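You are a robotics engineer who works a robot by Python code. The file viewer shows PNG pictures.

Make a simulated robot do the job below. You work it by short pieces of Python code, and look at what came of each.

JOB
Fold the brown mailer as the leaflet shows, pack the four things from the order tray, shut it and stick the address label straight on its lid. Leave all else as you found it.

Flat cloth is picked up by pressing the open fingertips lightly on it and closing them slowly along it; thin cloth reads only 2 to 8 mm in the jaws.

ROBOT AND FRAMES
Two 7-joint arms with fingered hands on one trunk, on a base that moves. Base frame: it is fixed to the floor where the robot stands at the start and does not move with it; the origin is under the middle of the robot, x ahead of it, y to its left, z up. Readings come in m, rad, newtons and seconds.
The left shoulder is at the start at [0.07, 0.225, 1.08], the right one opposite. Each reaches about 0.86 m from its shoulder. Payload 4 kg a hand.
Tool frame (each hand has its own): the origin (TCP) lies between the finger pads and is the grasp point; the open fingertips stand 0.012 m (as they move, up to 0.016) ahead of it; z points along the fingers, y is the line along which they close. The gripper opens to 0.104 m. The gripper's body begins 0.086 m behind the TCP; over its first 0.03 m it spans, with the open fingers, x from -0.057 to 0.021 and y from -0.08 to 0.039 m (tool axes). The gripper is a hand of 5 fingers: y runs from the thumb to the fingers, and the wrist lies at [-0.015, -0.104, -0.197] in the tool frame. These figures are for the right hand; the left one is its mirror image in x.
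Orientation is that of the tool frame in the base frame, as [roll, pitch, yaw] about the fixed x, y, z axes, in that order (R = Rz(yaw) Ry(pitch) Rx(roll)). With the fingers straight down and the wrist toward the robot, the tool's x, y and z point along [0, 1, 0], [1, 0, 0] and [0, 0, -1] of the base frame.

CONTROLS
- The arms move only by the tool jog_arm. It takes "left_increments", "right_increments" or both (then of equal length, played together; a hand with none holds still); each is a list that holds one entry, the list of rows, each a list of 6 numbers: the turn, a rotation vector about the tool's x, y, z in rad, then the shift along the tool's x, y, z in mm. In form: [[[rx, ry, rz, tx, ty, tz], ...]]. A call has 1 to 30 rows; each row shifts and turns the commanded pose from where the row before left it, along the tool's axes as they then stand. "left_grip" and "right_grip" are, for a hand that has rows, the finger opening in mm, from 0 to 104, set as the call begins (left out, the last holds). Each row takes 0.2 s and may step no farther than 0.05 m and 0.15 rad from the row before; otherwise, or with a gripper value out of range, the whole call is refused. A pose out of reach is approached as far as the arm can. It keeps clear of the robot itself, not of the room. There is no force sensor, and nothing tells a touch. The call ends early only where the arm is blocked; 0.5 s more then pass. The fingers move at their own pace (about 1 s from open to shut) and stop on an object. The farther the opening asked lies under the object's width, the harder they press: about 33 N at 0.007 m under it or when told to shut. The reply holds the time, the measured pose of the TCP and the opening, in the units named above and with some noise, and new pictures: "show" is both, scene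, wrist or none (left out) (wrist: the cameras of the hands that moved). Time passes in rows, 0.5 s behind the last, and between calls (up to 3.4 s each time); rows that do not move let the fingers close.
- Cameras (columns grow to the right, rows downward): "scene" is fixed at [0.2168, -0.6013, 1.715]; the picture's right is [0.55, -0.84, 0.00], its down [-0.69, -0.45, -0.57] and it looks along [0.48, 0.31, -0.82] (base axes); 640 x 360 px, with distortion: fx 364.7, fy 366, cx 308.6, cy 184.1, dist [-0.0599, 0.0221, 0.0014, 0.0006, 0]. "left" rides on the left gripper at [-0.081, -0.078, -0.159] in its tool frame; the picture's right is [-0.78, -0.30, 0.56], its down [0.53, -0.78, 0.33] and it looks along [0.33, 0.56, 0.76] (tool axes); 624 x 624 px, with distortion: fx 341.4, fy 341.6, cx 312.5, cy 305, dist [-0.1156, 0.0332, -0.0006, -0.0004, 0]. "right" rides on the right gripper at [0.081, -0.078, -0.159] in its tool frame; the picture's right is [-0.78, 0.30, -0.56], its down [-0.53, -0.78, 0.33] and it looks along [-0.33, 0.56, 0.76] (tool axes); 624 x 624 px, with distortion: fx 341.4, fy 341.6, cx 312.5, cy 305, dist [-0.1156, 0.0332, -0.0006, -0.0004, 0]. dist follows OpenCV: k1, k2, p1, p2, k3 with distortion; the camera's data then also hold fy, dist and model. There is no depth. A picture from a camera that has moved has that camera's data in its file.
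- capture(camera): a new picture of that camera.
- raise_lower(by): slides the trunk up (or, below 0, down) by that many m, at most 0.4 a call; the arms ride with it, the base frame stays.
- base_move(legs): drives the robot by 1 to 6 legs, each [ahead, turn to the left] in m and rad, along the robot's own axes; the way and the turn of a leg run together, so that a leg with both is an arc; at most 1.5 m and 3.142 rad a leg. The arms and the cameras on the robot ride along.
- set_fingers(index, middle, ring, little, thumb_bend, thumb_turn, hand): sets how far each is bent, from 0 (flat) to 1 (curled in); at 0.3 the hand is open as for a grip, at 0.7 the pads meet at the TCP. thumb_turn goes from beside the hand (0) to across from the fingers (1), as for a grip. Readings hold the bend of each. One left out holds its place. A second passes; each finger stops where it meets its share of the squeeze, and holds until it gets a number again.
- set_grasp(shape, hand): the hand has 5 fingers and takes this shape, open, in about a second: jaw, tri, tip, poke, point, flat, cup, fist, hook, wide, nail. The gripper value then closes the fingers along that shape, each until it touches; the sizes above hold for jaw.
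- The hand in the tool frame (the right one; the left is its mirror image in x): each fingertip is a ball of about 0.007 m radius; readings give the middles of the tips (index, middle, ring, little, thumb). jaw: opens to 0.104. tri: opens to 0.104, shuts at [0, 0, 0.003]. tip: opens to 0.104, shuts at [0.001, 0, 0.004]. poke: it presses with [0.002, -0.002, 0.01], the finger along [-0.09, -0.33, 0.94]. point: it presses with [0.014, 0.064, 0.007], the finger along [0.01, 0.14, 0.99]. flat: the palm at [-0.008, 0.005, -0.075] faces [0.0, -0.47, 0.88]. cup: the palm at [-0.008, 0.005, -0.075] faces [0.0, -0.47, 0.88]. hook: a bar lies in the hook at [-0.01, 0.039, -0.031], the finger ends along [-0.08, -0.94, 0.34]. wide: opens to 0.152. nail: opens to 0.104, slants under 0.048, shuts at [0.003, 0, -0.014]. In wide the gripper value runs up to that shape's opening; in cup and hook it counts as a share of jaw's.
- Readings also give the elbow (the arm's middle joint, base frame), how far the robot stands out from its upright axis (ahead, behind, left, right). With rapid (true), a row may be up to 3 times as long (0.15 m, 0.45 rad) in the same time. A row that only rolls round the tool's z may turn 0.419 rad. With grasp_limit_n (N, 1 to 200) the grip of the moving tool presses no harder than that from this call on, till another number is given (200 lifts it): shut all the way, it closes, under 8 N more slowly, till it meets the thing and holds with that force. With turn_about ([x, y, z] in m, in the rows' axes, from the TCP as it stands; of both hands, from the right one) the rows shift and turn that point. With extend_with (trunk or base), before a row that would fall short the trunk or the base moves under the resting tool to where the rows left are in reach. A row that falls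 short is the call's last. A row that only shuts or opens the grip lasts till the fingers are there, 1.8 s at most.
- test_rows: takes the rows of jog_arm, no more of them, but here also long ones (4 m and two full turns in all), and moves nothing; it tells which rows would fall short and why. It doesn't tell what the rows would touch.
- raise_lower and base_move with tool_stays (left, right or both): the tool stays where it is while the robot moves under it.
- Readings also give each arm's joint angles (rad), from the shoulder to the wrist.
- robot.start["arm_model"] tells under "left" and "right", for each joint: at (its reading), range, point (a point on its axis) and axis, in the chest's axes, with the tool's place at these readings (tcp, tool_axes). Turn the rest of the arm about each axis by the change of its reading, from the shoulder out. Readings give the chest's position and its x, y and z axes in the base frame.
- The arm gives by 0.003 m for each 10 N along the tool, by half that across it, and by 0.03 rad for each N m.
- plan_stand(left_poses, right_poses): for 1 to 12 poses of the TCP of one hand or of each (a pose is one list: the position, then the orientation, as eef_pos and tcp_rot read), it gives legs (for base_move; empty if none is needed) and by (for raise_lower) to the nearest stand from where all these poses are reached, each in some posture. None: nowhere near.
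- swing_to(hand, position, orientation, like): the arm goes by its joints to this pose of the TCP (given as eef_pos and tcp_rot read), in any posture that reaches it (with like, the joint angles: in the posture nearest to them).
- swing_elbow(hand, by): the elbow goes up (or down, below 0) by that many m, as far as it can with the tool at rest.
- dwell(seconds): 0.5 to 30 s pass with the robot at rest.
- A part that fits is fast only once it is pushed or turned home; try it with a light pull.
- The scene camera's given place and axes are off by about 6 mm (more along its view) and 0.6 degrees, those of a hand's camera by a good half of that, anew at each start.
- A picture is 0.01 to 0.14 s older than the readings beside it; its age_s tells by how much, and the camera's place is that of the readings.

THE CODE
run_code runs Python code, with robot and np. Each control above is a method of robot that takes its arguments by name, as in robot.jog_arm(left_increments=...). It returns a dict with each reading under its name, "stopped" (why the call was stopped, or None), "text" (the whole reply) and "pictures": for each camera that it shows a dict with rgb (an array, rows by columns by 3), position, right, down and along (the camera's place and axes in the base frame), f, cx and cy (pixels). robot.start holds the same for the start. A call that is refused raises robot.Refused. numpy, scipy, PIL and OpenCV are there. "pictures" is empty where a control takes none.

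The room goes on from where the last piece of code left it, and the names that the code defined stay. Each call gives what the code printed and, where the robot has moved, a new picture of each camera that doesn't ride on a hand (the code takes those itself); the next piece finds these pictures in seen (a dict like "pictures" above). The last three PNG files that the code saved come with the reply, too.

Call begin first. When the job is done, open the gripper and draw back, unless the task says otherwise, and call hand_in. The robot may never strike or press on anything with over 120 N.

Request:
begin()

```text
The code runs in /workdir/runs/start0.
time_s: 0.0
left_eef_pos: [0.5259, 0.0126, 1.0179]
left_tcp_rot: [-3.141, 0.001, 1.571]
left_gripper_width: 0.1039
left_shape: jaw
left_bend: [0.3, 0.3, 0.3, 0.3, 0.3, 0.97]
left_fingertips: [[-0.006, 0.0578, 0.0031], [0.0113, 0.0595, 0.0039], [0.0284, 0.0597, -0.001], [0.0431, 0.057, -0.019], [0.0002, -0.0588, 0.0023]]
left_joint angles: [1.428, 0.236, -0.967, 1.819, 0.84, -2.011, 1.171]
left_elbow: [0.3906, 0.2892, 1.0423]
right_eef_pos: [0.3814, -0.4768, 1.0541]
right_tcp_rot: [-3.141, -0.003, 1.572]
right_gripper_width: 0.1037
right_shape: jaw
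right_bend: [0.3, 0.3, 0.3, 0.3, 0.3, 0.97]
right_fingertips: [[0.0063, 0.0579, 0.0026], [-0.0106, 0.0582, 0.0048], [-0.0281, 0.0598, 0.0003], [-0.0436, 0.0569, -0.0189], [0.0005, -0.0593, 0.002]]
right_joint angles: [0.787, 2.1, -0.527, 2.004, 1.953, -1.059, 0.15]
right_elbow: [-0.0293, -0.5174, 1.2025]
trunk travel left (down, up): [-0.575, 0.365]
robot x, y, heading: [-0.0008, -0.0002, -0.003]
stands out: [0.602, 0.27, 0.355, 0.584]
chest position: [0.0, -0.0004, 1.0802]
chest axes: [[1.0, 0.0, -0.0001], [0.0, 1.0, 0.0002], [0.0001, -0.0002, 1.0]]
at 0 s; pictures: scene
```

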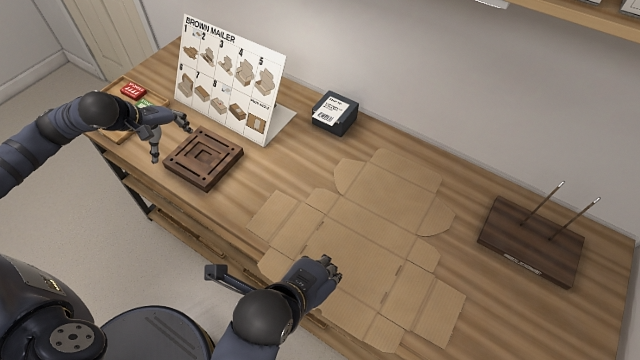

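```python
from PIL import Image
import json
print(robot.start.keys())
print(robot.start['arm_model'])
for c in ['scene','left','right']:
    r=robot.capture(camera=c)
    p=r['pictures'][c]
    print(c,{k:v for k,v in p.items() if k!='rgb'})
    im=Image.fromarray(p['rgb'])
    if c=='scene': im=im.resize((1920,1080),Image.LANCZOS)
    im.save(f'{c}.png')
print(r['text'])
```

```text
dict_keys(['stopped', 'text', 'time_s', 'left_eef_pos', 'left_tcp_rot', 'left_gripper_width', 'left_shape', 'left_bend', 'left_fingertips', 'left_joint angles', 'left_elbow', 'right_eef_pos', 'right_tcp_rot', 'right_gripper_width', 'right_shape', 'right_bend', 'right_fingertips', 'right_joint angles', 'right_elbow', 'trunk travel left (down, up)', 'robot x, y, heading', 'stands out', 'chest position', 'chest axes', 'pictures', 'arm_model'])
{'left': {'at': [1.42768, 0.2351, -0.96761, 1.81916, 0.8402, -2.0101, 1.17059], 'range': [[-1.15192, 2.96706], [-0.40143, 2.56563], [-2.56563, 2.56563], [0.03491, 2.51327], [-2.86234, 2.86234], [-2.00713, 2.00713], [-3.00197, 3.00197]], 'point': [[0.0699, 0.1552, 0.0], [0.0699, 0.2252, 0.0], [0.1651, 0.2482, -0.0137], [0.3929, 0.286, -0.035], [0.4155, 0.2039, 0.0196], [0.4209, 0.0282, 0.136], [0.454, 0.0282, 0.0921]], 'axis': [[0.0, -1.0, 0.0002], [0.1426, 0.0002, 0.9898], [-0.9626, -0.2329, 0.1387], [0.0134, -0.5518, -0.8339], [-0.0258, 0.8335, -0.5519], [-0.7355, -0.3898, -0.5542], [-0.6018, 0.0, 0.7986]], 'slides': [False, False, False, False, False, False, False], 'tcp': [0.5253, 0.0132, -0.0613], 'tool_axes': [[-0.0002, 1.0, -0.0001], [1.0, 0.0002, 0.0], [0.0, -0.0001, -1.0]]}, 'right': {'at': [0.78714, 2.09928, -0.52761, 2.00381, 1.95267, -1.05889, 0.15097], 'range': [[-1.15192, 2.96706], [-0.40143, 2.56563], [-2.56563, 2.56563], [0.03491, 2.51327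], [-2.86234, 2.86234], [-2.00713, 2.00713], [-3.00197, 3.00197]], 'point': [[0.0699, -0.1548, 0.0001], [0.0699, -0.2248, 0.0001], [0.0345, -0.3103, 0.0354], [-0.0297, -0.5149, 0.1237], [0.0691, -0.5196, 0.1454], [0.2763, -0.4918, 0.1723], [0.3094, -0.4917, 0.1284]], 'axis': [[0.0, -1.0, 0.0002], [-0.7058, -0.0001, -0.7084], [-0.3572, -0.8635, 0.356], [-0.1732, 0.4358, 0.8832], [0.983, 0.1319, 0.1277], [0.121, -0.9886, 0.0895], [0.6018, 0.0014, -0.7987]], 'slides': [False, False, False, False, False, False, False], 'tcp': [0.3807, -0.4765, -0.0249], 'tool_axes': [[-0.0009, 1.0, 0.001], [1.0, 0.0009, 0.0], [0.0, 0.001, -1.0]]}}
scene {'position': array([ 0.2168, -0.6013,  1.715 ]), 'right': array([ 0.5486, -0.8361,  0.    ]), 'down': array([-0.6874, -0.451 , -0.5692]), 'along': array([ 0.4759,  0.3123, -0.8222]), 'f': 364.7, 'cx': 308.6, 'cy': 184.1, 'fy': 366.0, 'dist': array([-0.0599,  0.0221,  0.0014,  0.0006,  0.    ]), 'model': 'radial', 'age_s': 0.117}
left {'position': array([ 0.4473, -0.0677,  1.1767]), 'right': array([-0.2959, -0.7758, -0.5575]), 'down': array([-0.7768,  0.535 , -0.3323]), 'along': array([ 0.556 ,  0.3347, -0.7608]), 'f': 341.4, 'cx': 312.5, 'cy': 305.0, 'fy': 341.6, 'dist': array([-0.1156,  0.0332, -0.0006, -0.0004,  0.    ]), 'model': 'radial', 'age_s': 0.122}
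right {'position': array([ 0.3021, -0.396 ,  1.2146]), 'right': array([ 0.2987, -0.7768,  0.5544]), 'down': array([-0.7775, -0.5349, -0.3306]), 'along': array([ 0.5533, -0.3324, -0.7638]), 'f': 341.4, 'cx': 312.5, 'cy': 305.0, 'fy': 341.6, 'dist': array([-0.1156,  0.0332, -0.0006, -0.0004,  0.    ]), 'model': 'radial', 'age_s': 0.133}
taken
at 0 s; pictures: scene.png, left.png, right.png
```

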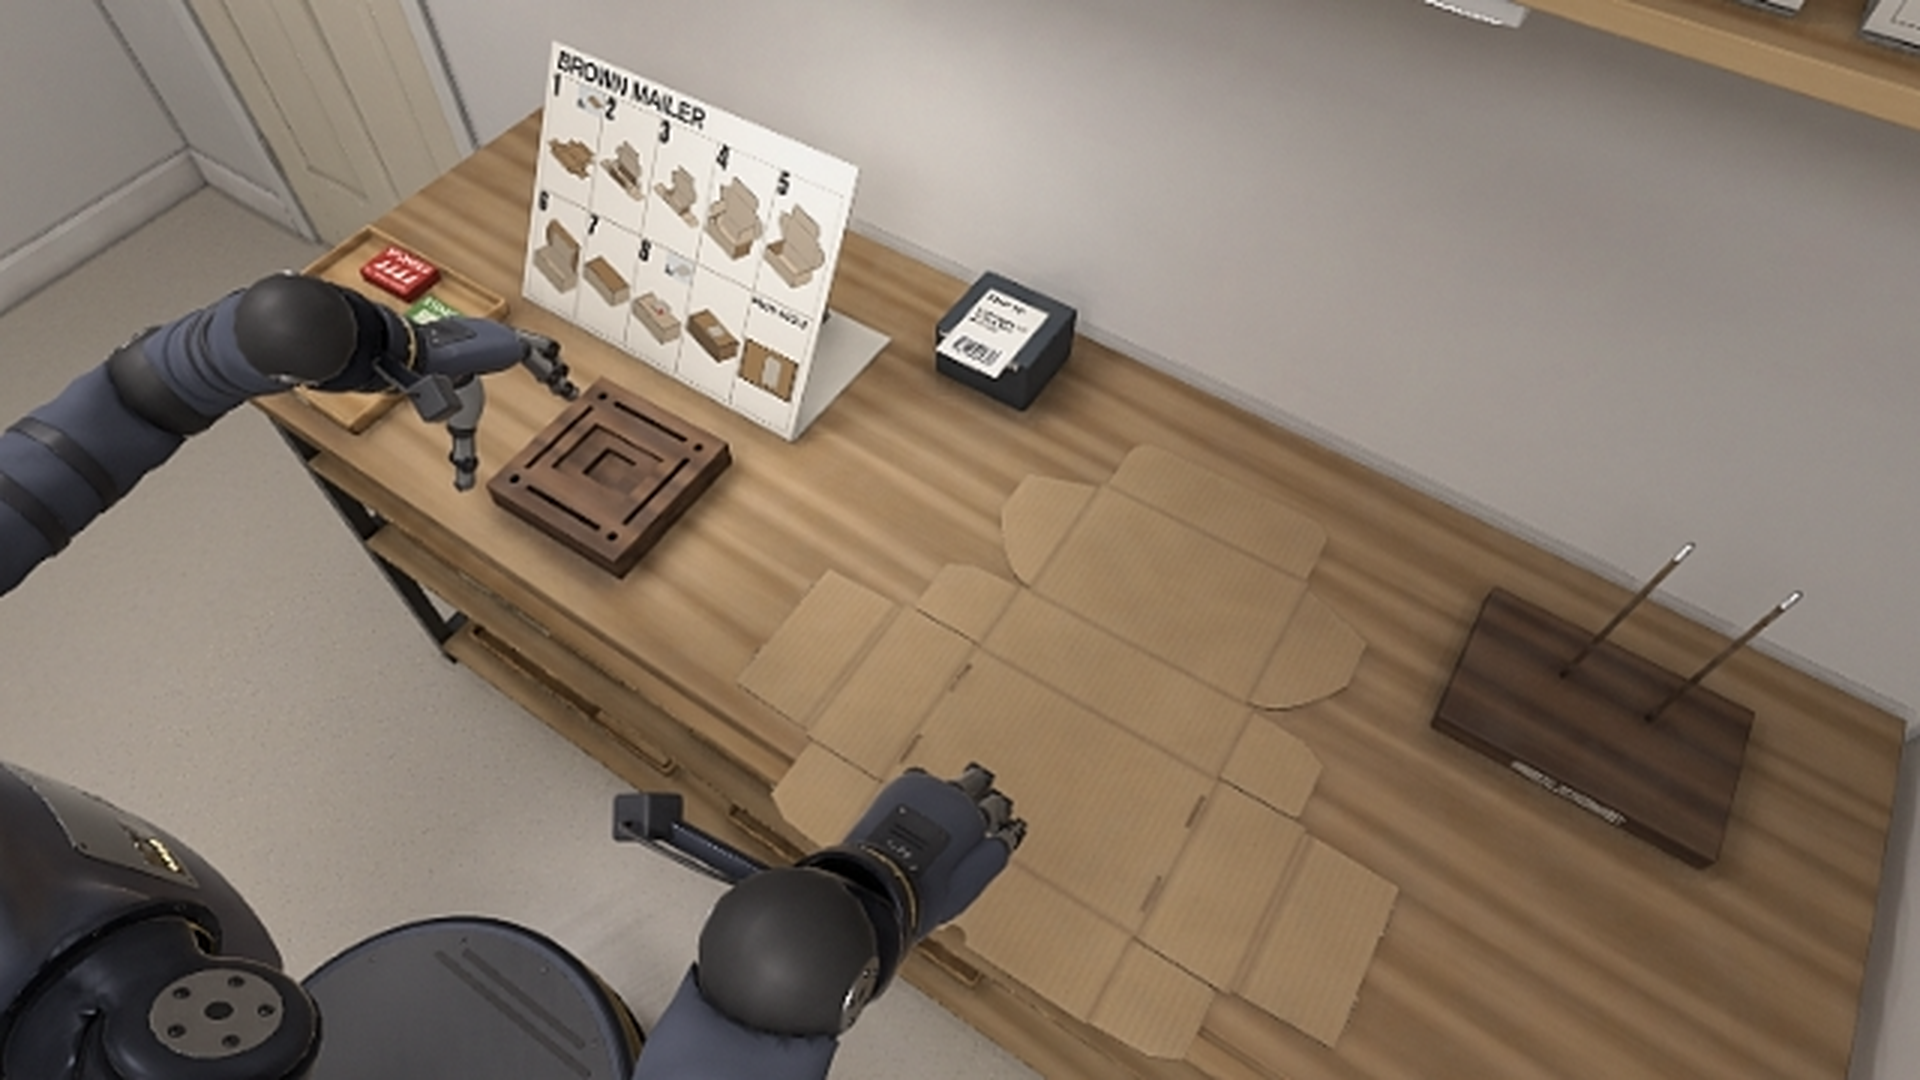

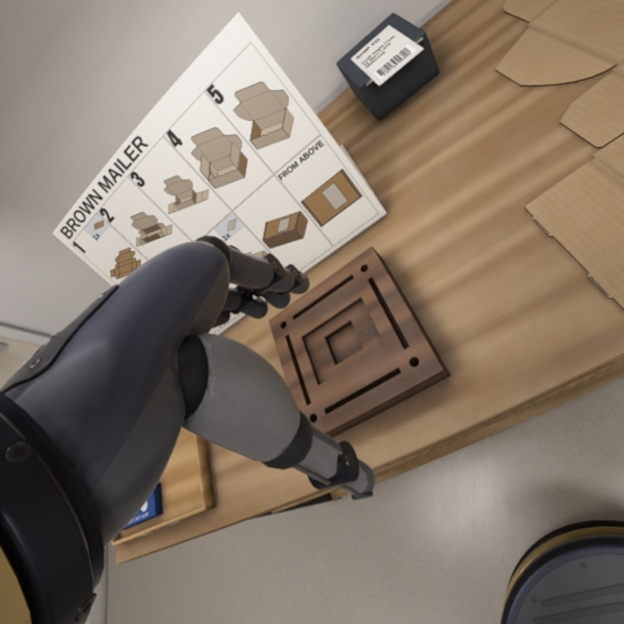

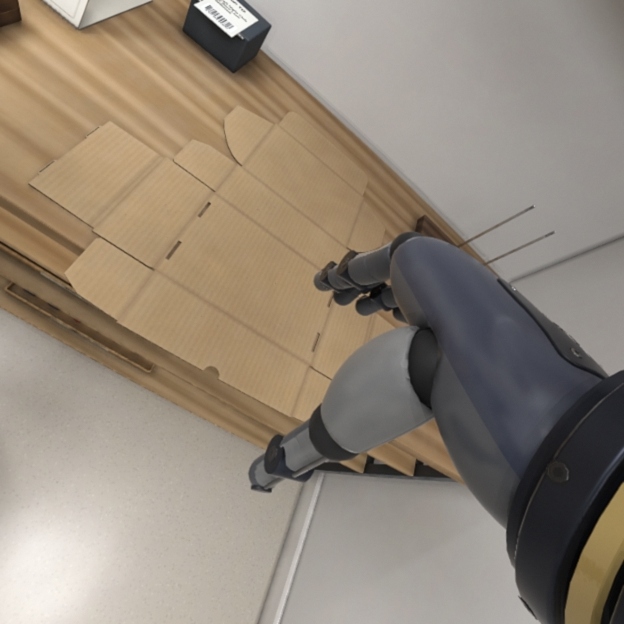

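```python
import cv2, os
helpers = r'''
import numpy as np, cv2
from PIL import Image
from scipy.spatial.transform import Rotation as Rot, Slerp
np.set_printoptions(precision=4, suppress=True, linewidth=160)
def Kd(p):
    K=np.array([[p['f'],0,p['cx']],[0,p.get('fy',p['f']),p['cy']],[0,0,1.]])
    return K,np.array(p.get('dist',np.zeros(5)),float)
def Rc(p):
    return np.array([p['right'],p['down'],p['along']],float)
def ray(p,uv):
    K,d=Kd(p)
    u=cv2.undistortPointsIter(np.array(uv,float).reshape(-1,1,2),K,d,None,None,(3,50,1e-9)).reshape(-1,2)
    v=np.c_[u,np.ones(len(u))]@Rc(p)
    v/=np.linalg.norm(v,axis=1)[:,None]
    return v[0] if np.array(uv).ndim==1 else v
def hit(p,uv,z,axis=2):
    v=np.atleast_2d(ray(p,uv)); o=np.array(p['position'])
    t=(z-o[axis])/v[:,axis]
    P=o+v*t[:,None]
    return P[0] if np.array(uv).ndim==1 else P
def proj(p,P):
    K,d=Kd(p)
    Q=(np.atleast_2d(np.array(P,float))-np.array(p['position']))@Rc(p).T
    z=np.maximum(Q[:,2],1e-4)
    x=Q[:,0]/z;y=Q[:,1]/z;r2=x*x+y*y
    r2c=np.minimum(r2,4)
    k=1+d[0]*r2c+d[1]*r2c*r2c
    xd=x*k+2*d[2]*x*y+d[3]*(r2c+2*x*x); yd=y*k+d[2]*(r2c+2*y*y)+2*d[3]*x*y
    uv=np.c_[K[0,0]*xd+K[0,2],K[1,1]*yd+K[1,2]]
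    return uv[0] if np.array(P).ndim==1 else uv
def tri(obs):
    A=np.zeros((3,3));b=np.zeros(3)
    for p,uv in obs:
        v=ray(p,uv);M=np.eye(3)-np.outer(v,v);A+=M;b+=M@np.array(p['position'])
    X=np.linalg.solve(A,b)
    return X,[float(np.linalg.norm(proj(p,X)-np.array(uv))) for p,uv in obs]
def rect(p,O,U,V,w,h,res):
    # picture of the plane: O = top-left, U = right, V = down
    us,vs=np.meshgrid(np.arange(int(w/res))*res,np.arange(int(h/res))*res)
    P=np.array(O)+us.reshape(-1,1)*np.array(U)+vs.reshape(-1,1)*np.array(V)
    uv=proj(p,P).reshape(us.shape+(2,)).astype(np.float32)
    return cv2.remap(p['rgb'],uv[...,0],uv[...,1],cv2.INTER_CUBIC)
def top(p,z,x0,x1,y0,y1,res=0.0007,grid=0.05):
    # view from above; up = +x, left = +y
    im=rect(p,[x1,y1,z],[0,-1,0],[-1,0,0],y1-y0,x1-x0,res).copy()
    if grid:
        for x in np.arange(np.ceil(x0/grid)*grid,x1,grid):
            r=int(round((x1-x)/res)); cv2.putText(im,'%.2f'%x,(2,r+4),0,0.4,(0,0,255),1)
            for y in np.arange(np.ceil(y0/grid)*grid,y1,grid):
                c=int(round((y1-y)/res)); cv2.drawMarker(im,(c,r),(0,0,255),0,7,1)
        for y in np.arange(np.ceil(y0/grid)*grid,y1,grid):
            c=int(round((y1-y)/res)); cv2.putText(im,'%.2f'%y,(c-20,12),0,0.4,(0,0,255),1)
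    return im
def save(im,name,scale=1):
    if isinstance(im,dict): im=im['rgb']
    im=Image.fromarray(np.ascontiguousarray(im))
    if scale!=1: im=im.resize((int(im.width*scale),int(im.height*scale)),Image.LANCZOS)
    im.save(name if name.endswith('.png') else name+'.png')
def crop(p,x0,y0,x1,y1,name,scale=3):
    save(p['rgb'][y0:y1,x0:x1],name,scale)
'''
open('/workdir/h1.py','w').write(helpers) if os.access('/workdir',os.W_OK) else None
exec(helpers)
S=robot.capture(camera='scene')['pictures']['scene']
L=robot.capture(camera='left')['pictures']['left']
Rr=robot.capture(camera='right')['pictures']['right']
# leaflet corners
for a,b in [((185,14),(53,233)),((286,56),(238,12)),((264,146),(386,213)),((208,192),(450,375)),((246,228),(526,208))]:
    print(tri([(S,a),(L,b)]))
print(tri([(S,(246,228)),(Rr,(29,184))]))
print(tri([(S,(276,190)),(Rr,(110,122))]))
print(tri([(S,(342,158)),(Rr,(239,106))]))
```

```text
(array([0.9461, 0.368 , 1.0574]), [0.5175076408041004, 1.0953474645051586])
(array([ 0.9294, -0.0577,  1.0648]), [1.3651564251808466, 3.4603984007588773])
(array([ 0.781 , -0.0569,  0.8092]), [1.7659168384239812, 4.077729282508772])
(array([ 0.5443, -0.0255,  0.8163]), [1.7461114368008992, 5.0166744831730865])
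(array([ 0.5685, -0.183 ,  0.8495]), [22.222118986055474, 70.96808962744406])
(array([ 0.54  , -0.1641,  0.7508]), [0.6504002156167009, 1.83679263928392])
(array([ 0.6873, -0.1726,  0.7739]), [0.36093194004312995, 0.8788326241876452])
(array([ 0.8943, -0.2892,  0.7921]), [1.261194582735033, 2.345876056493543])
at 0 s; pictures: none, as the robot has not moved
```

```python
h2=r'''
ST={'r':robot.start}
def upd(r):
    if 'left_eef_pos' in r: ST['r']=r
    if r.get('stopped'): print('STOPPED:',r['stopped'])
    return r
def pose(h,r=None):
    r=r or ST['r']
    return np.array(r[h+'_eef_pos'],float),Rot.from_euler('xyz',r[h+'_tcp_rot']).as_matrix()
def eul(R): return [float(a) for a in Rot.from_matrix(R).as_euler('xyz')]
def rv(v): return Rot.from_rotvec(v).as_matrix()
def Rx(d): return rv([np.radians(d),0,0])
def Ry(d): return rv([0,np.radians(d),0])
def Rz(d): return rv([0,0,np.radians(d)])
RD=np.array([[0,1,0],[1,0,0],[0,0,-1.]]).T
def orth(R):
    u,s,v=np.linalg.svd(R);return u@v
CAM={'left':(np.array([-0.081,-0.078,-0.159]),orth(np.array([[-0.78,-0.30,0.56],[0.53,-0.78,0.33],[0.33,0.56,0.76]]).T)),
     'right':(np.array([0.081,-0.078,-0.159]),orth(np.array([[-0.78,0.30,-0.56],[-0.53,-0.78,0.33],[-0.33,0.56,0.76]]).T))}
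def row(p0,R0,p1,R1):
    return [float(a) for a in np.r_[Rot.from_matrix(R0.T@R1).as_rotvec(),R0.T@(p1-p0)*1000]]
def interp(p0,R0,p1,R1,step=0.03,astep=0.12,n=None):
    w=Rot.from_matrix(R0.T@R1).as_rotvec()
    n=n or max(1,int(np.ceil(max(np.linalg.norm(p1-p0)/step,np.linalg.norm(w)/astep))))
    return [(p0+(p1-p0)*(i+1)/n,R0@rv(w*(i+1)/n)) for i in range(n)]
def rows(p0,R0,ps):
    out=[]
    for p,R in ps:
        out.append(row(p0,R0,p,R));p0,R0=p,R
    return out
def cap(c):
    return robot.capture(camera=c)['pictures'][c]
def test(h,p,R):
    p0,R0=pose(h)
    r=robot.test_rows(**{h+'_increments':[[row(p0,R0,np.array(p),R)]]})
    print(r['text']);return r
def stat(hs=('left','right')):
    r=ST['r']
    for h in hs:
        print(h,np.array(r[h+'_eef_pos']),np.array(r[h+'_tcp_rot']),'w',r[h+'_gripper_width'],'q',np.array(r[h+'_joint angles']),'elb',r[h+'_elbow'])
    print('t',r['time_s'],'base',r['robot x, y, heading'],'chest',r['chest position'])
'''
open('/workdir/h2.py','w').write(h2)
exec(h2)
p0,R0=pose('left')
# rotate so camera looks at the leaflet
def look(h,cpos,target,up=[0,0,1],roll=0):
    a=np.array(target)-np.array(cpos);a/=np.linalg.norm(a)
    r=np.cross(a,up);r/=np.linalg.norm(r);d=np.cross(a,r)
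    C=np.array([r,d,a]).T@Rz(roll)
    R=C@CAM[h][1].T
    return np.array(cpos)-R@CAM[h][0],R
for roll in [0,20,40,60]:
    p,R=look('left',[0.56,0.15,1.10],[0.86,0.15,0.88],roll=roll)
    print(roll,p,R.T)
    test('left',p,R)
```

```text
0 [0.6933 0.1477 0.958 ] [[-0.0475  0.7768 -0.6279]
 [ 0.9075  0.2962  0.2978]
 [ 0.4173 -0.5557 -0.719 ]]
every row is in reach
left fingertips at the last pose, as now bent (base frame): [[0.747, 0.159, 0.978], [0.748, 0.172, 0.967], [0.746, 0.188, 0.959], [0.735, 0.209, 0.963], [0.64, 0.13, 0.94]]
20 [0.6941 0.16   0.9591] [[ 0.1287  0.9128 -0.3877]
 [ 0.9397  0.0126  0.3417]
 [ 0.3168 -0.4083 -0.8561]]
every row is in reach
left fingertips at the last pose, as now bent (base frame): [[0.748, 0.154, 0.98], [0.752, 0.17, 0.973], [0.754, 0.187, 0.97], [0.747, 0.208, 0.979], [0.639, 0.159, 0.938]]
40 [0.6973 0.1711 0.9636] [[ 0.3218  0.9386 -0.1244]
 [ 0.9126 -0.2724  0.3048]
 [ 0.2522 -0.2116 -0.9443]]
every row is in reach
left fingertips at the last pose, as now bent (base frame): [[0.749, 0.15, 0.98], [0.755, 0.165, 0.977], [0.761, 0.182, 0.979], [0.758, 0.2, 0.995], [0.644, 0.187, 0.945]]
60 [0.7026 0.1797 0.9708] [[ 0.5084  0.8512  0.1301]
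 [ 0.8295 -0.5247  0.1915]
 [ 0.2312  0.0106 -0.9728]]
every row is in reach
left fingertips at the last pose, as now bent (base frame): [[0.748, 0.145, 0.979], [0.758, 0.159, 0.981], [0.766, 0.173, 0.987], [0.767, 0.187, 1.007], [0.654, 0.211, 0.959]]
at 0 s; pictures: scene
```

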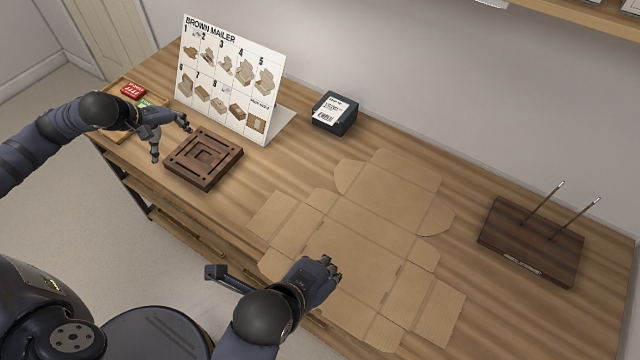

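```python
h3=r'''
CMD={'left':pose('left'),'right':pose('right')}
def sync(h=None):
    for k in ([h] if h else ['left','right']): CMD[k]=pose(k)
def play(paths,grip=None,show=None,**kw):
    """paths: {hand:[(p,R),...]} absolute poses, one a row"""
    n=max(len(v) for v in paths.values())
    paths={h:list(v)+[v[-1]]*(n-len(v)) for h,v in paths.items()}
    r=None
    for i in range(0,n,30):
        a=dict(kw)
        for h,v in paths.items():
            a[h+'_increments']=[rows(*CMD[h],v[i:i+30])]
            if grip and h in grip and i==0: a[h+'_grip']=float(grip[h])
        if show and i+30>=n: a['show']=show
        r=upd(robot.jog_arm(**a))
        for h,v in paths.items(): CMD[h]=v[i:i+30][-1]
        if r.get('stopped') or 'short' in r['text'].split('\n')[0]:
            print(r['text'].split('time_s')[0])
            for h in paths: sync(h)
            break
    for h in paths:
        p,R=pose(h); e=(p-CMD[h][0])*1000; ea=np.degrees(Rot.from_matrix(R@CMD[h][1].T).as_rotvec())
        if VERB or np.linalg.norm(e)>3 or np.linalg.norm(ea)>1.5: print(h,'at',p,'err mm',e.round(1),'deg',ea.round(1),'w',r[h+'_gripper_width'])
    return r
VERB=True
def way(h,pts,step=0.03,astep=0.12,start=None):
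    p0,R0=start or CMD[h];out=[]
    for w in pts:
        if isinstance(w,tuple): p,R=w
        else: p,R=w,None
        p=p0 if p is None else np.array(p,float);R=R0 if R is None else R
        out+=interp(p0,R0,p,R,step,astep);p0,R0=p,R
    return out
def mv(h,p=None,R=None,grip=None,step=0.03,astep=0.12,**kw):
    return play({h:way(h,[(p,R)],step,astep)},grip=None if grip is None else {h:grip},**kw)
def mvs(h,pts,grip=None,step=0.03,astep=0.12,**kw):
    return play({h:way(h,pts,step,astep)},grip=None if grip is None else {h:grip},**kw)
def rel(h,d,**kw):
    return mv(h,CMD[h][0]+np.array(d,float),**kw)
def grip(h,w,n=1,**kw):
    return play({h:[CMD[h]]*n},grip={h:w},**kw)
'''
open('/workdir/h3.py','w').write(h3)
exec(h3)
p,R=look('left',[0.58,0.17,1.10],[0.86,0.2,0.84],roll=20)
r=mv('left',p,R)
print(r['text'])
L1=cap('left');save(L1,'left',2)
```

```text
left at [0.6959 0.1951 0.947 ] err mm [0.2 2.6 2.1] deg [ 0.1  0.3 -0. ] w 0.1039
time_s: 2.3
left_eef_pos: [0.6959, 0.1951, 0.947]
left_tcp_rot: [2.89, 0.409, 1.588]
left_gripper_width: 0.1039
left_shape: jaw
left_bend: [0.3, 0.3, 0.3, 0.3, 0.3, 0.97]
left_fingertips: [[-0.006, 0.0578, 0.0031], [0.0113, 0.0595, 0.0039], [0.0284, 0.0597, -0.001], [0.0431, 0.057, -0.019], [0.0002, -0.0588, 0.0023]]
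left_joint angles: [1.101, 0.728, -0.822, 1.59, 0.864, -1.068, 0.89]
left_elbow: [0.3017, 0.433, 0.9764]
right_eef_pos: [0.3817, -0.4768, 1.054]
right_tcp_rot: [-3.141, -0.003, 1.572]
right_gripper_width: 0.1037
right_shape: jaw
right_bend: [0.3, 0.3, 0.3, 0.3, 0.3, 0.97]
right_fingertips: [[0.0063, 0.0579, 0.0026], [-0.0106, 0.0582, 0.0048], [-0.0281, 0.0598, 0.0003], [-0.0436, 0.0569, -0.0189], [0.0005, -0.0593, 0.002]]
right_joint angles: [0.787, 2.1, -0.529, 2.004, 1.953, -1.058, 0.15]
right_elbow: [-0.0293, -0.5174, 1.2025]
left joints allow a turn about the tool's z of: [1.92, -2.269]
trunk travel left (down, up): [-0.575, 0.365]
robot x, y, heading: [-0.0008, -0.0002, -0.003]
stands out: [0.766, 0.27, 0.515, 0.584]
chest position: [0.0001, -0.0002, 1.0804]
chest axes: [[1.0, 0.0, -0.0002], [0.0, 1.0, 0.0], [0.0002, 0.0, 1.0]]
at 2 s; pictures: scene, left.png
```

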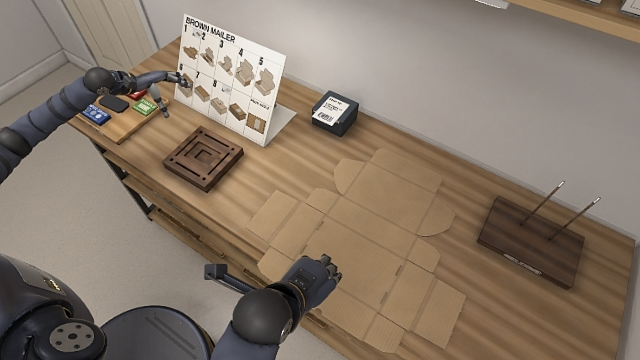

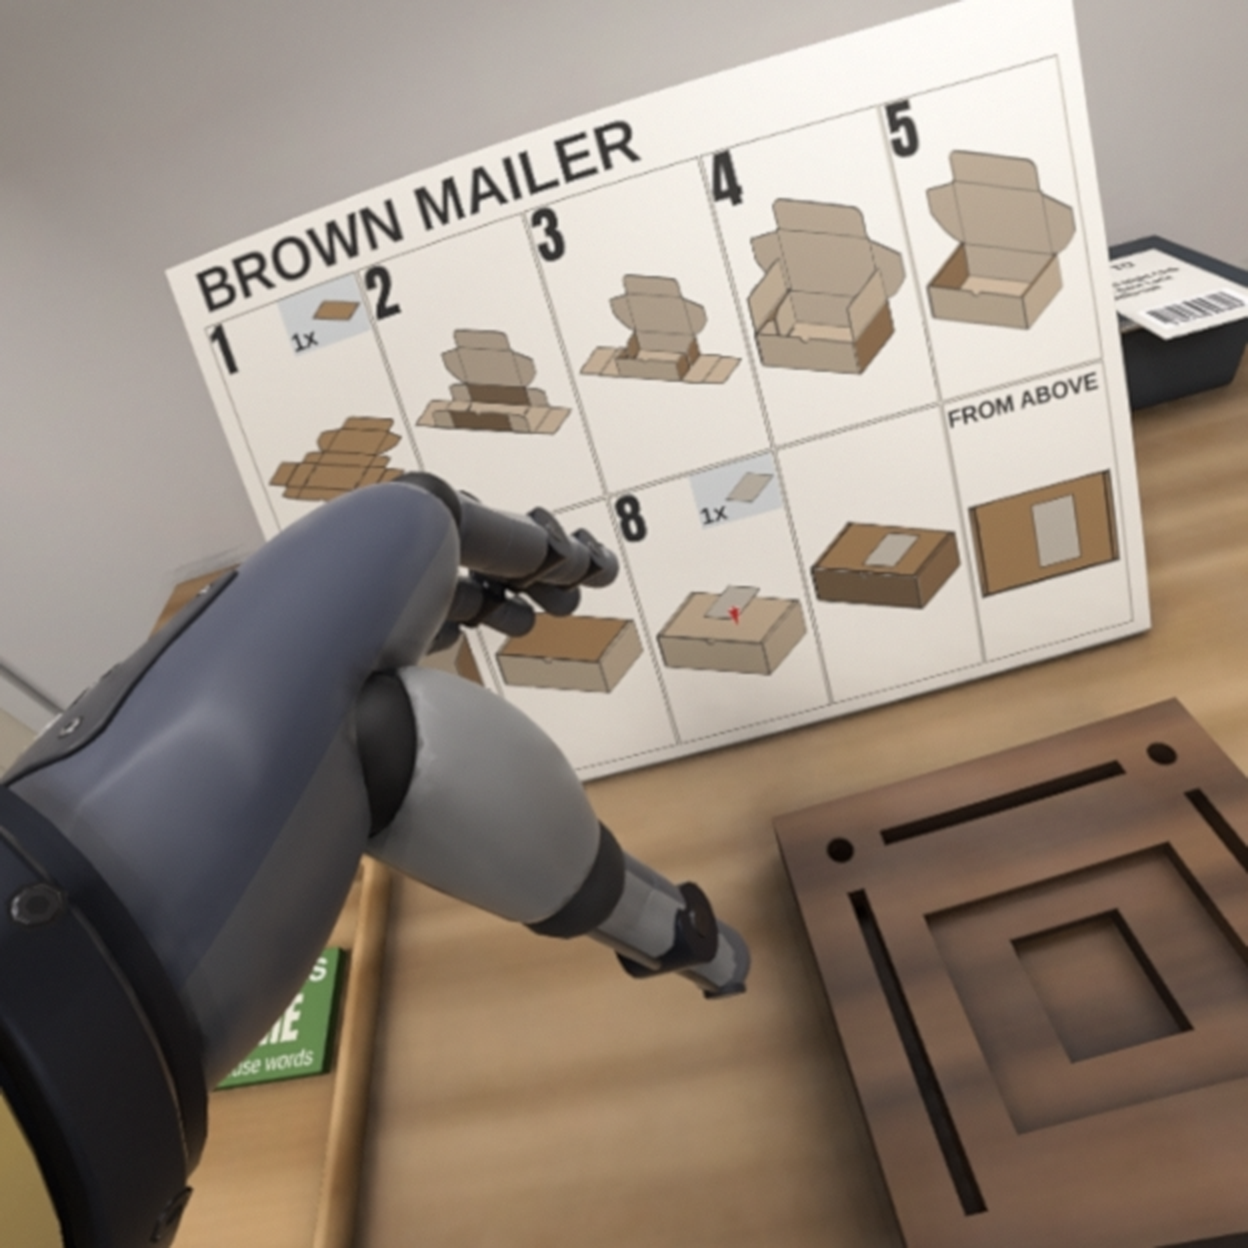

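```python
p,R=look('left',[0.61,0.26,1.06],[0.84,0.36,0.82],roll=20)
print(p)
r=mv('left',p,R)
L2=cap('left');save(L2,'left',2)
crop(L1,360,60,560,200,'c1',6)
```

```text
[0.7111 0.3149 0.9029]
left at [0.7121 0.3178 0.9059] err mm [1.  2.9 3. ] deg [ 0.2 -0.1  0.1] w 0.1039
at 4 s; pictures: scene, left.png, c1.png
```

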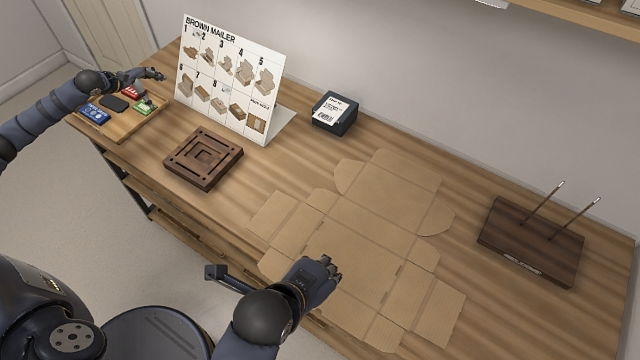

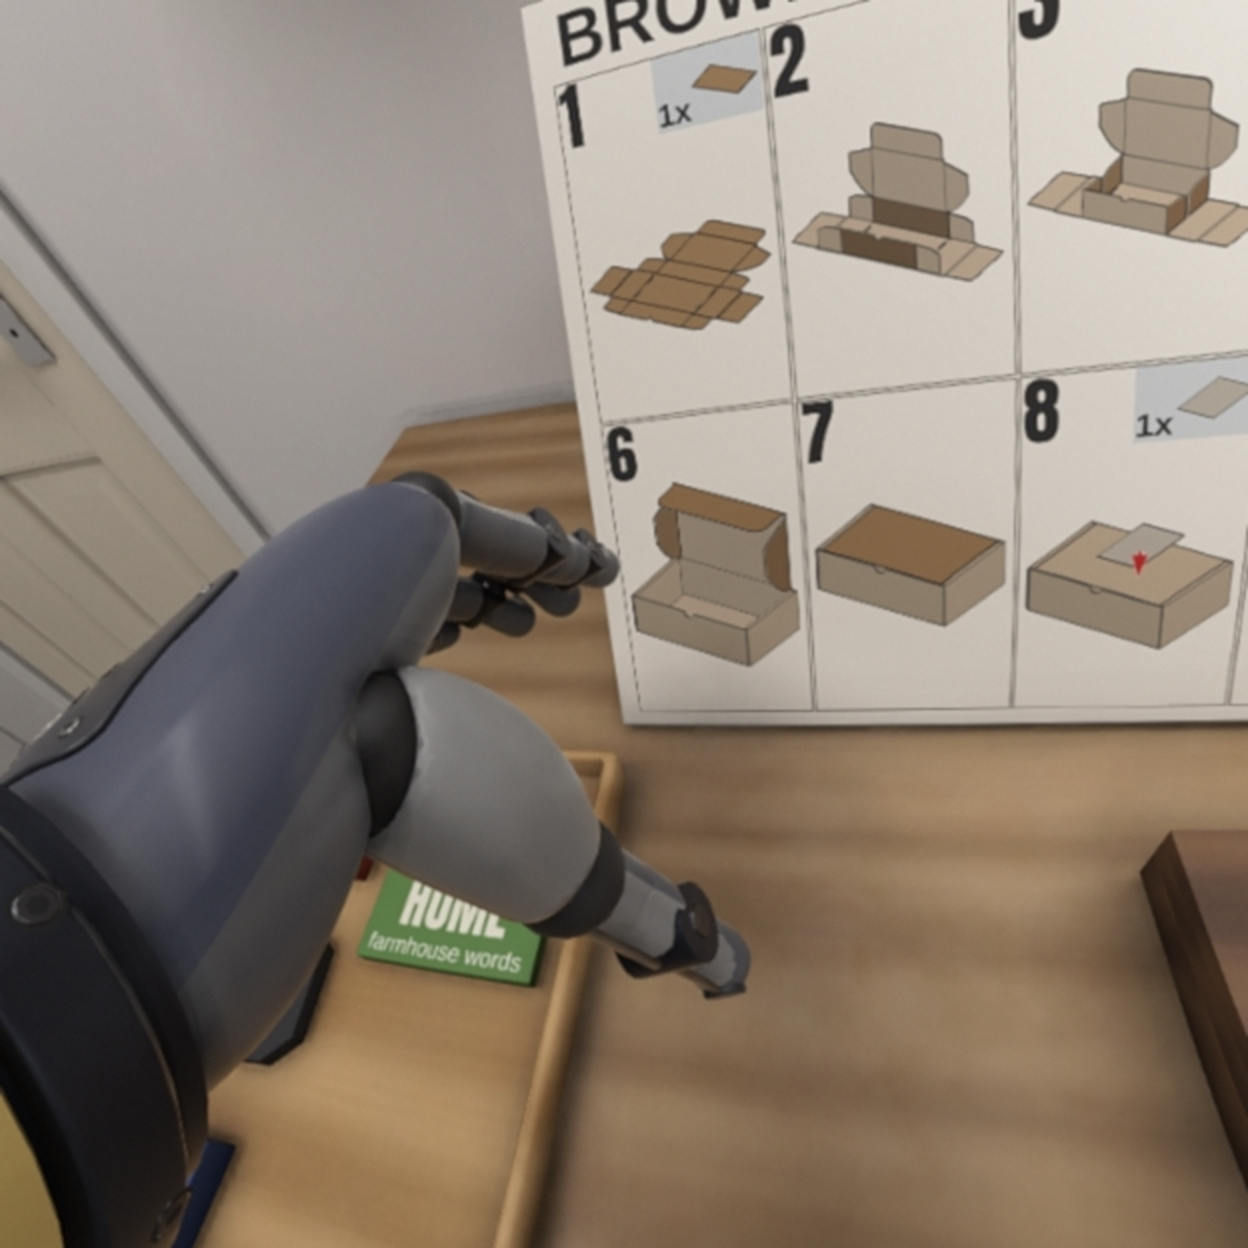

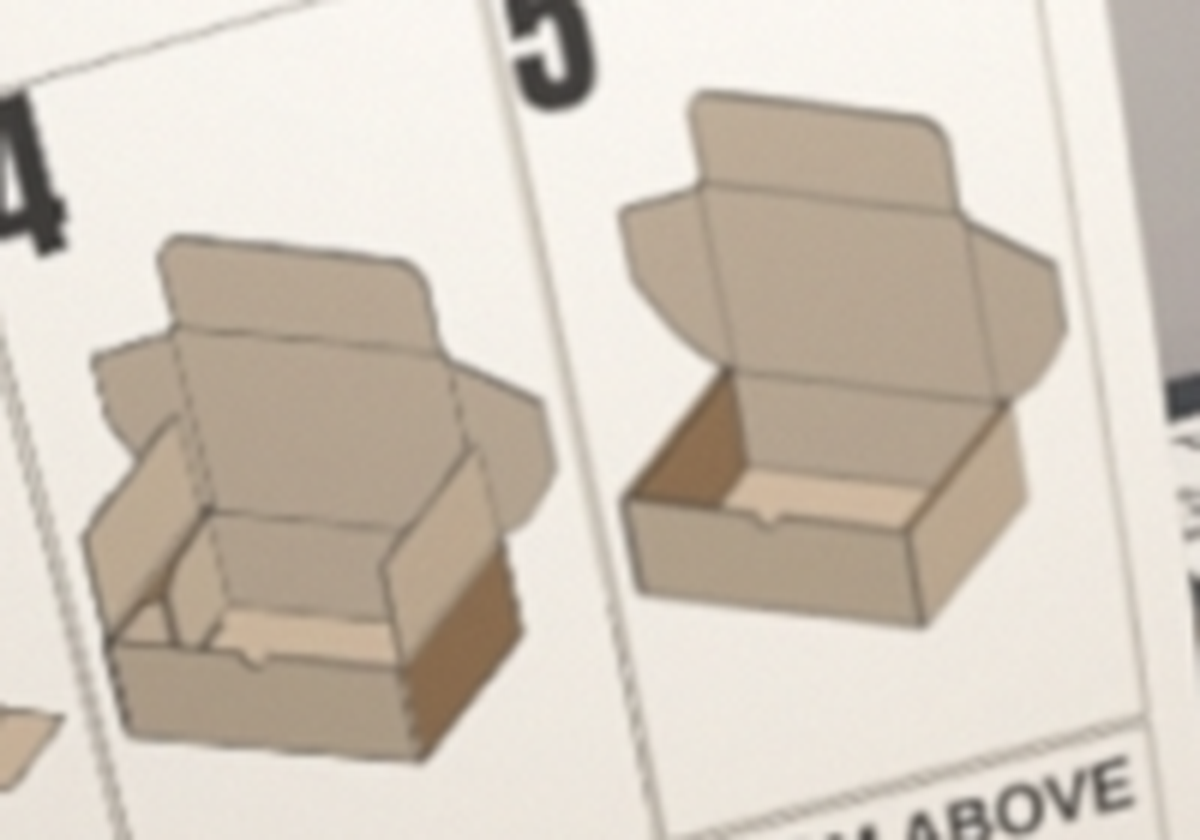

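```python
rel('left',[-0.05,0,0.08])
p,R=look('left',[0.55,0.36,1.2],[0.60,0.52,0.78],up=[1,0,0],roll=20)
print(p,R.T);t=test('left',p,R)
p2,R2=look('right',[0.56,-0.42,1.30],[0.66,-0.56,0.78],up=[1,0,0],roll=-30)
print(p2,R2.T);t=test('right',p2,R2)
```

```text
left at [0.6626 0.3159 0.9837] err mm [1.5 1.  0.8] deg [0.3 0.  0.3] w 0.1039
[0.5371 0.4384 1.0222] [[-0.1982  0.9801 -0.0088]
 [ 0.8876  0.1757 -0.4257]
 [-0.4157 -0.0922 -0.9048]]
every row is in reach
left fingertips at the last pose, as now bent (base frame): [[0.587, 0.442, 0.995], [0.584, 0.459, 0.993], [0.584, 0.476, 0.996], [0.586, 0.492, 1.015], [0.482, 0.428, 1.045]]
[ 0.5635 -0.4857  1.1167] [[ 0.0124  0.9963  0.0849]
 [ 0.9085  0.0243 -0.4172]
 [-0.4177  0.0823 -0.9049]]
every row is in reach
right fingertips at the last pose, as now bent (base frame): [[0.614, -0.478, 1.091], [0.615, -0.495, 1.089], [0.616, -0.512, 1.091], [0.622, -0.528, 1.108], [0.508, -0.487, 1.141]]
at 5 s; pictures: scene
```

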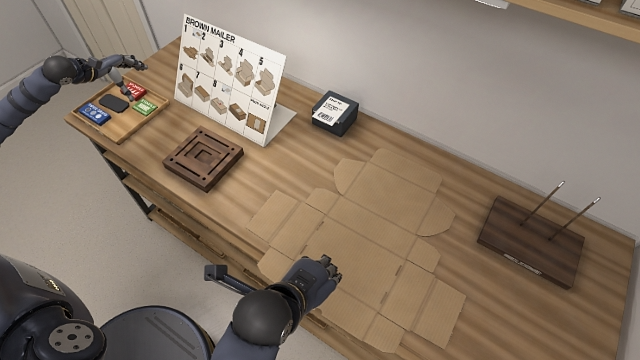

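```python
upd(robot.set_grasp(shape='fist',hand='left'));upd(robot.set_grasp(shape='fist',hand='right'))
p,R=look('left',[0.55,0.46,1.2],[0.55,0.66,0.78],up=[1,0,0],roll=20)
p2,R2=look('right',[0.56,-0.52,1.30],[0.60,-0.70,0.78],up=[1,0,0],roll=-30)
play({'left':way('left',[(p,R)]),'right':way('right',[(p2,R2)])})
robot.dwell(seconds=0.5)
L3=cap('left');R3=cap('right');S3=cap('scene')
save(L3,'left',1.6);save(R3,'right',1.6)
stat()
```

```text
left at [0.546  0.5062 1.0245] err mm [ 30.3 -45.1  -7. ] deg [ -2.9 -10.    2.4] w 0.0001
right at [ 0.5229 -0.5845  1.116 ] err mm [-19.   13.7  -6.5] deg [-0.3 -3.7  0.3] w 0.0
left [0.546  0.5062 1.0245] [-2.775  0.003  1.859] w 0.0001 q [ 1.48   1.019 -0.801  1.171  1.122 -1.906  0.265] elb [0.256, 0.4999, 1.0769]
right [ 0.5229 -0.5845  1.116 ] [-2.67  -0.009  1.526] w 0.0 q [-0.976  2.485  0.445  0.127  2.456 -1.803 -0.569] elb [0.3012, -0.4181, 1.2122]
t 11.5 base [-0.0008, -0.0002, -0.003] chest [0.0005, -0.0003, 1.0788]
at 12 s; pictures: scene, left.png, right.png
```

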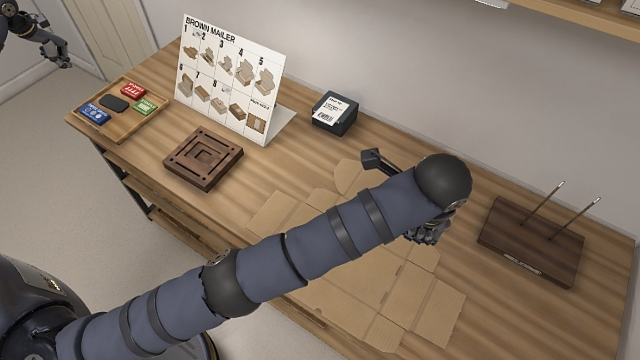

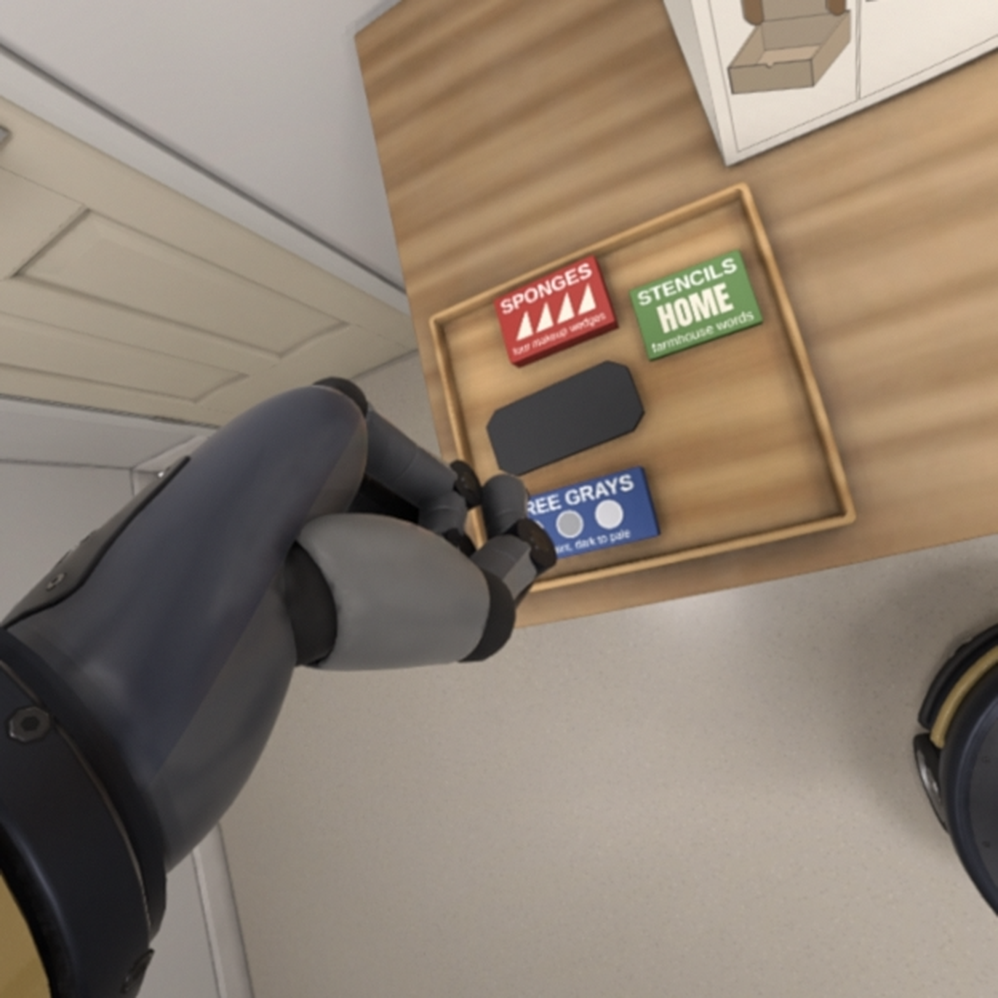

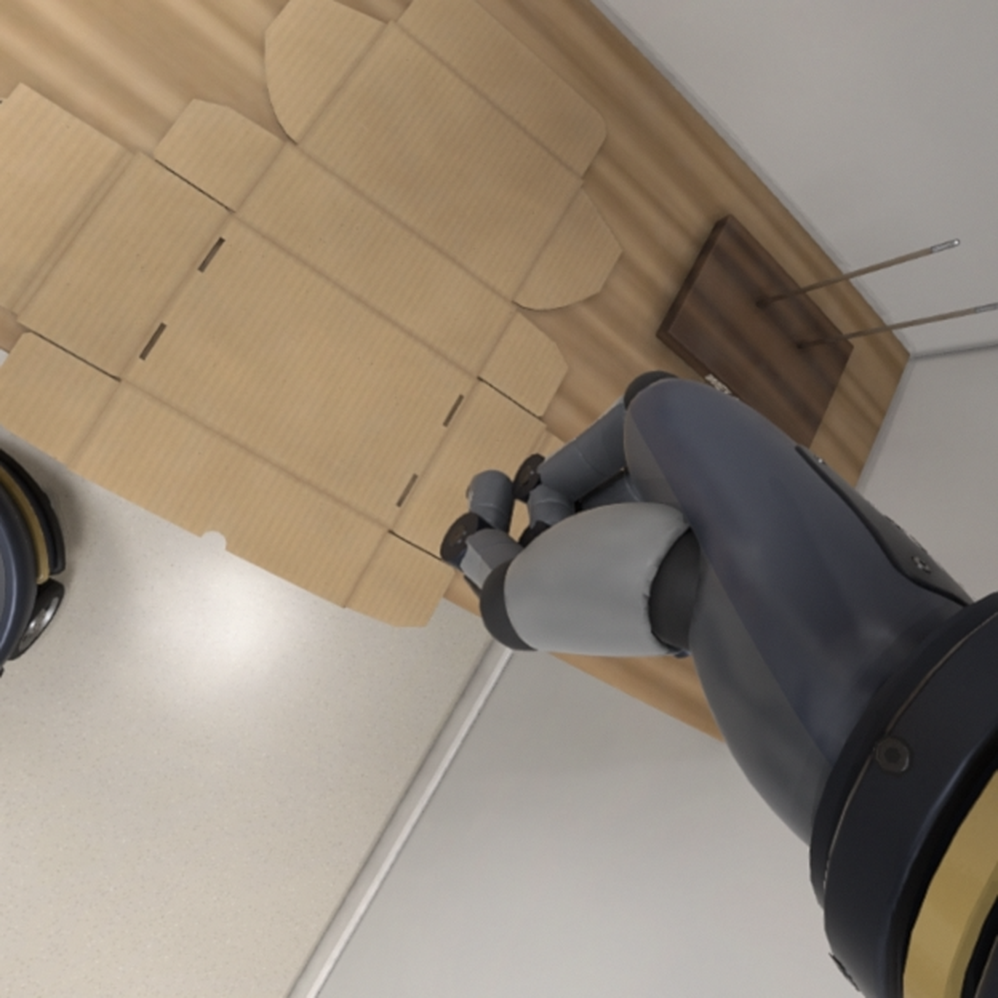

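```python
print(ST['r']['text'][:600]); print(ST['r'].keys())
for z in [0.76]:
    a=top(R3,z,0.35,1.05,-0.9,-0.1,res=0.0008)
    b=top(Rr,z,0.35,1.05,-0.9,-0.1,res=0.0008)
    c=top(S,z,0.35,1.05,-0.9,-0.1,res=0.0008)
save(a,'a');save(b,'b');save(c,'c')
```

```text
time_s: 11.5
left_eef_pos: [0.546, 0.5062, 1.0245]
left_tcp_rot: [-2.775, 0.003, 1.859]
left_gripper_width: 0.0001
left_shape: fist
left_bend: [1.0, 1.0, 1.0, 1.0, 0.86, 0.85]
left_fingertips: [[-0.005, -0.0052, -0.0573], [0.0096, -0.0062, -0.0565], [0.0251, -0.0104, -0.0627], [0.0369, -0.0094, -0.0667], [-0.02, 0.0184, -0.0202]]
left_joint angles: [1.48, 1.019, -0.801, 1.171, 1.122, -1.906, 0.265]
left_elbow: [0.256, 0.4999, 1.0769]
right_eef_pos: [0.5229, -0.5845, 1.116]
right_tcp_rot: [-2.67, -0.009, 1.526]
right_gripper_width: 0.0
right_shape: fist
right_bend: [1.0, 1.0, 1.0, 1.0, 0.85, 0.
dict_keys(['stopped', 'text', 'time_s', 'left_eef_pos', 'left_tcp_rot', 'left_gripper_width', 'left_shape', 'left_bend', 'left_fingertips', 'left_joint angles', 'left_elbow', 'right_eef_pos', 'right_tcp_rot', 'right_gripper_width', 'right_shape', 'right_bend', 'right_fingertips', 'right_joint angles', 'right_elbow', 'right hand out of reach, approached as far as the arm can', "left joints allow a turn about the tool's z of", "right joints allow a turn about the tool's z of", 'trunk travel left (down, up)', 'robot x, y, heading', 'stands out', 'chest position', 'chest axes', 'pictures'])
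at 12 s; pictures: a.png, b.png, c.png
```

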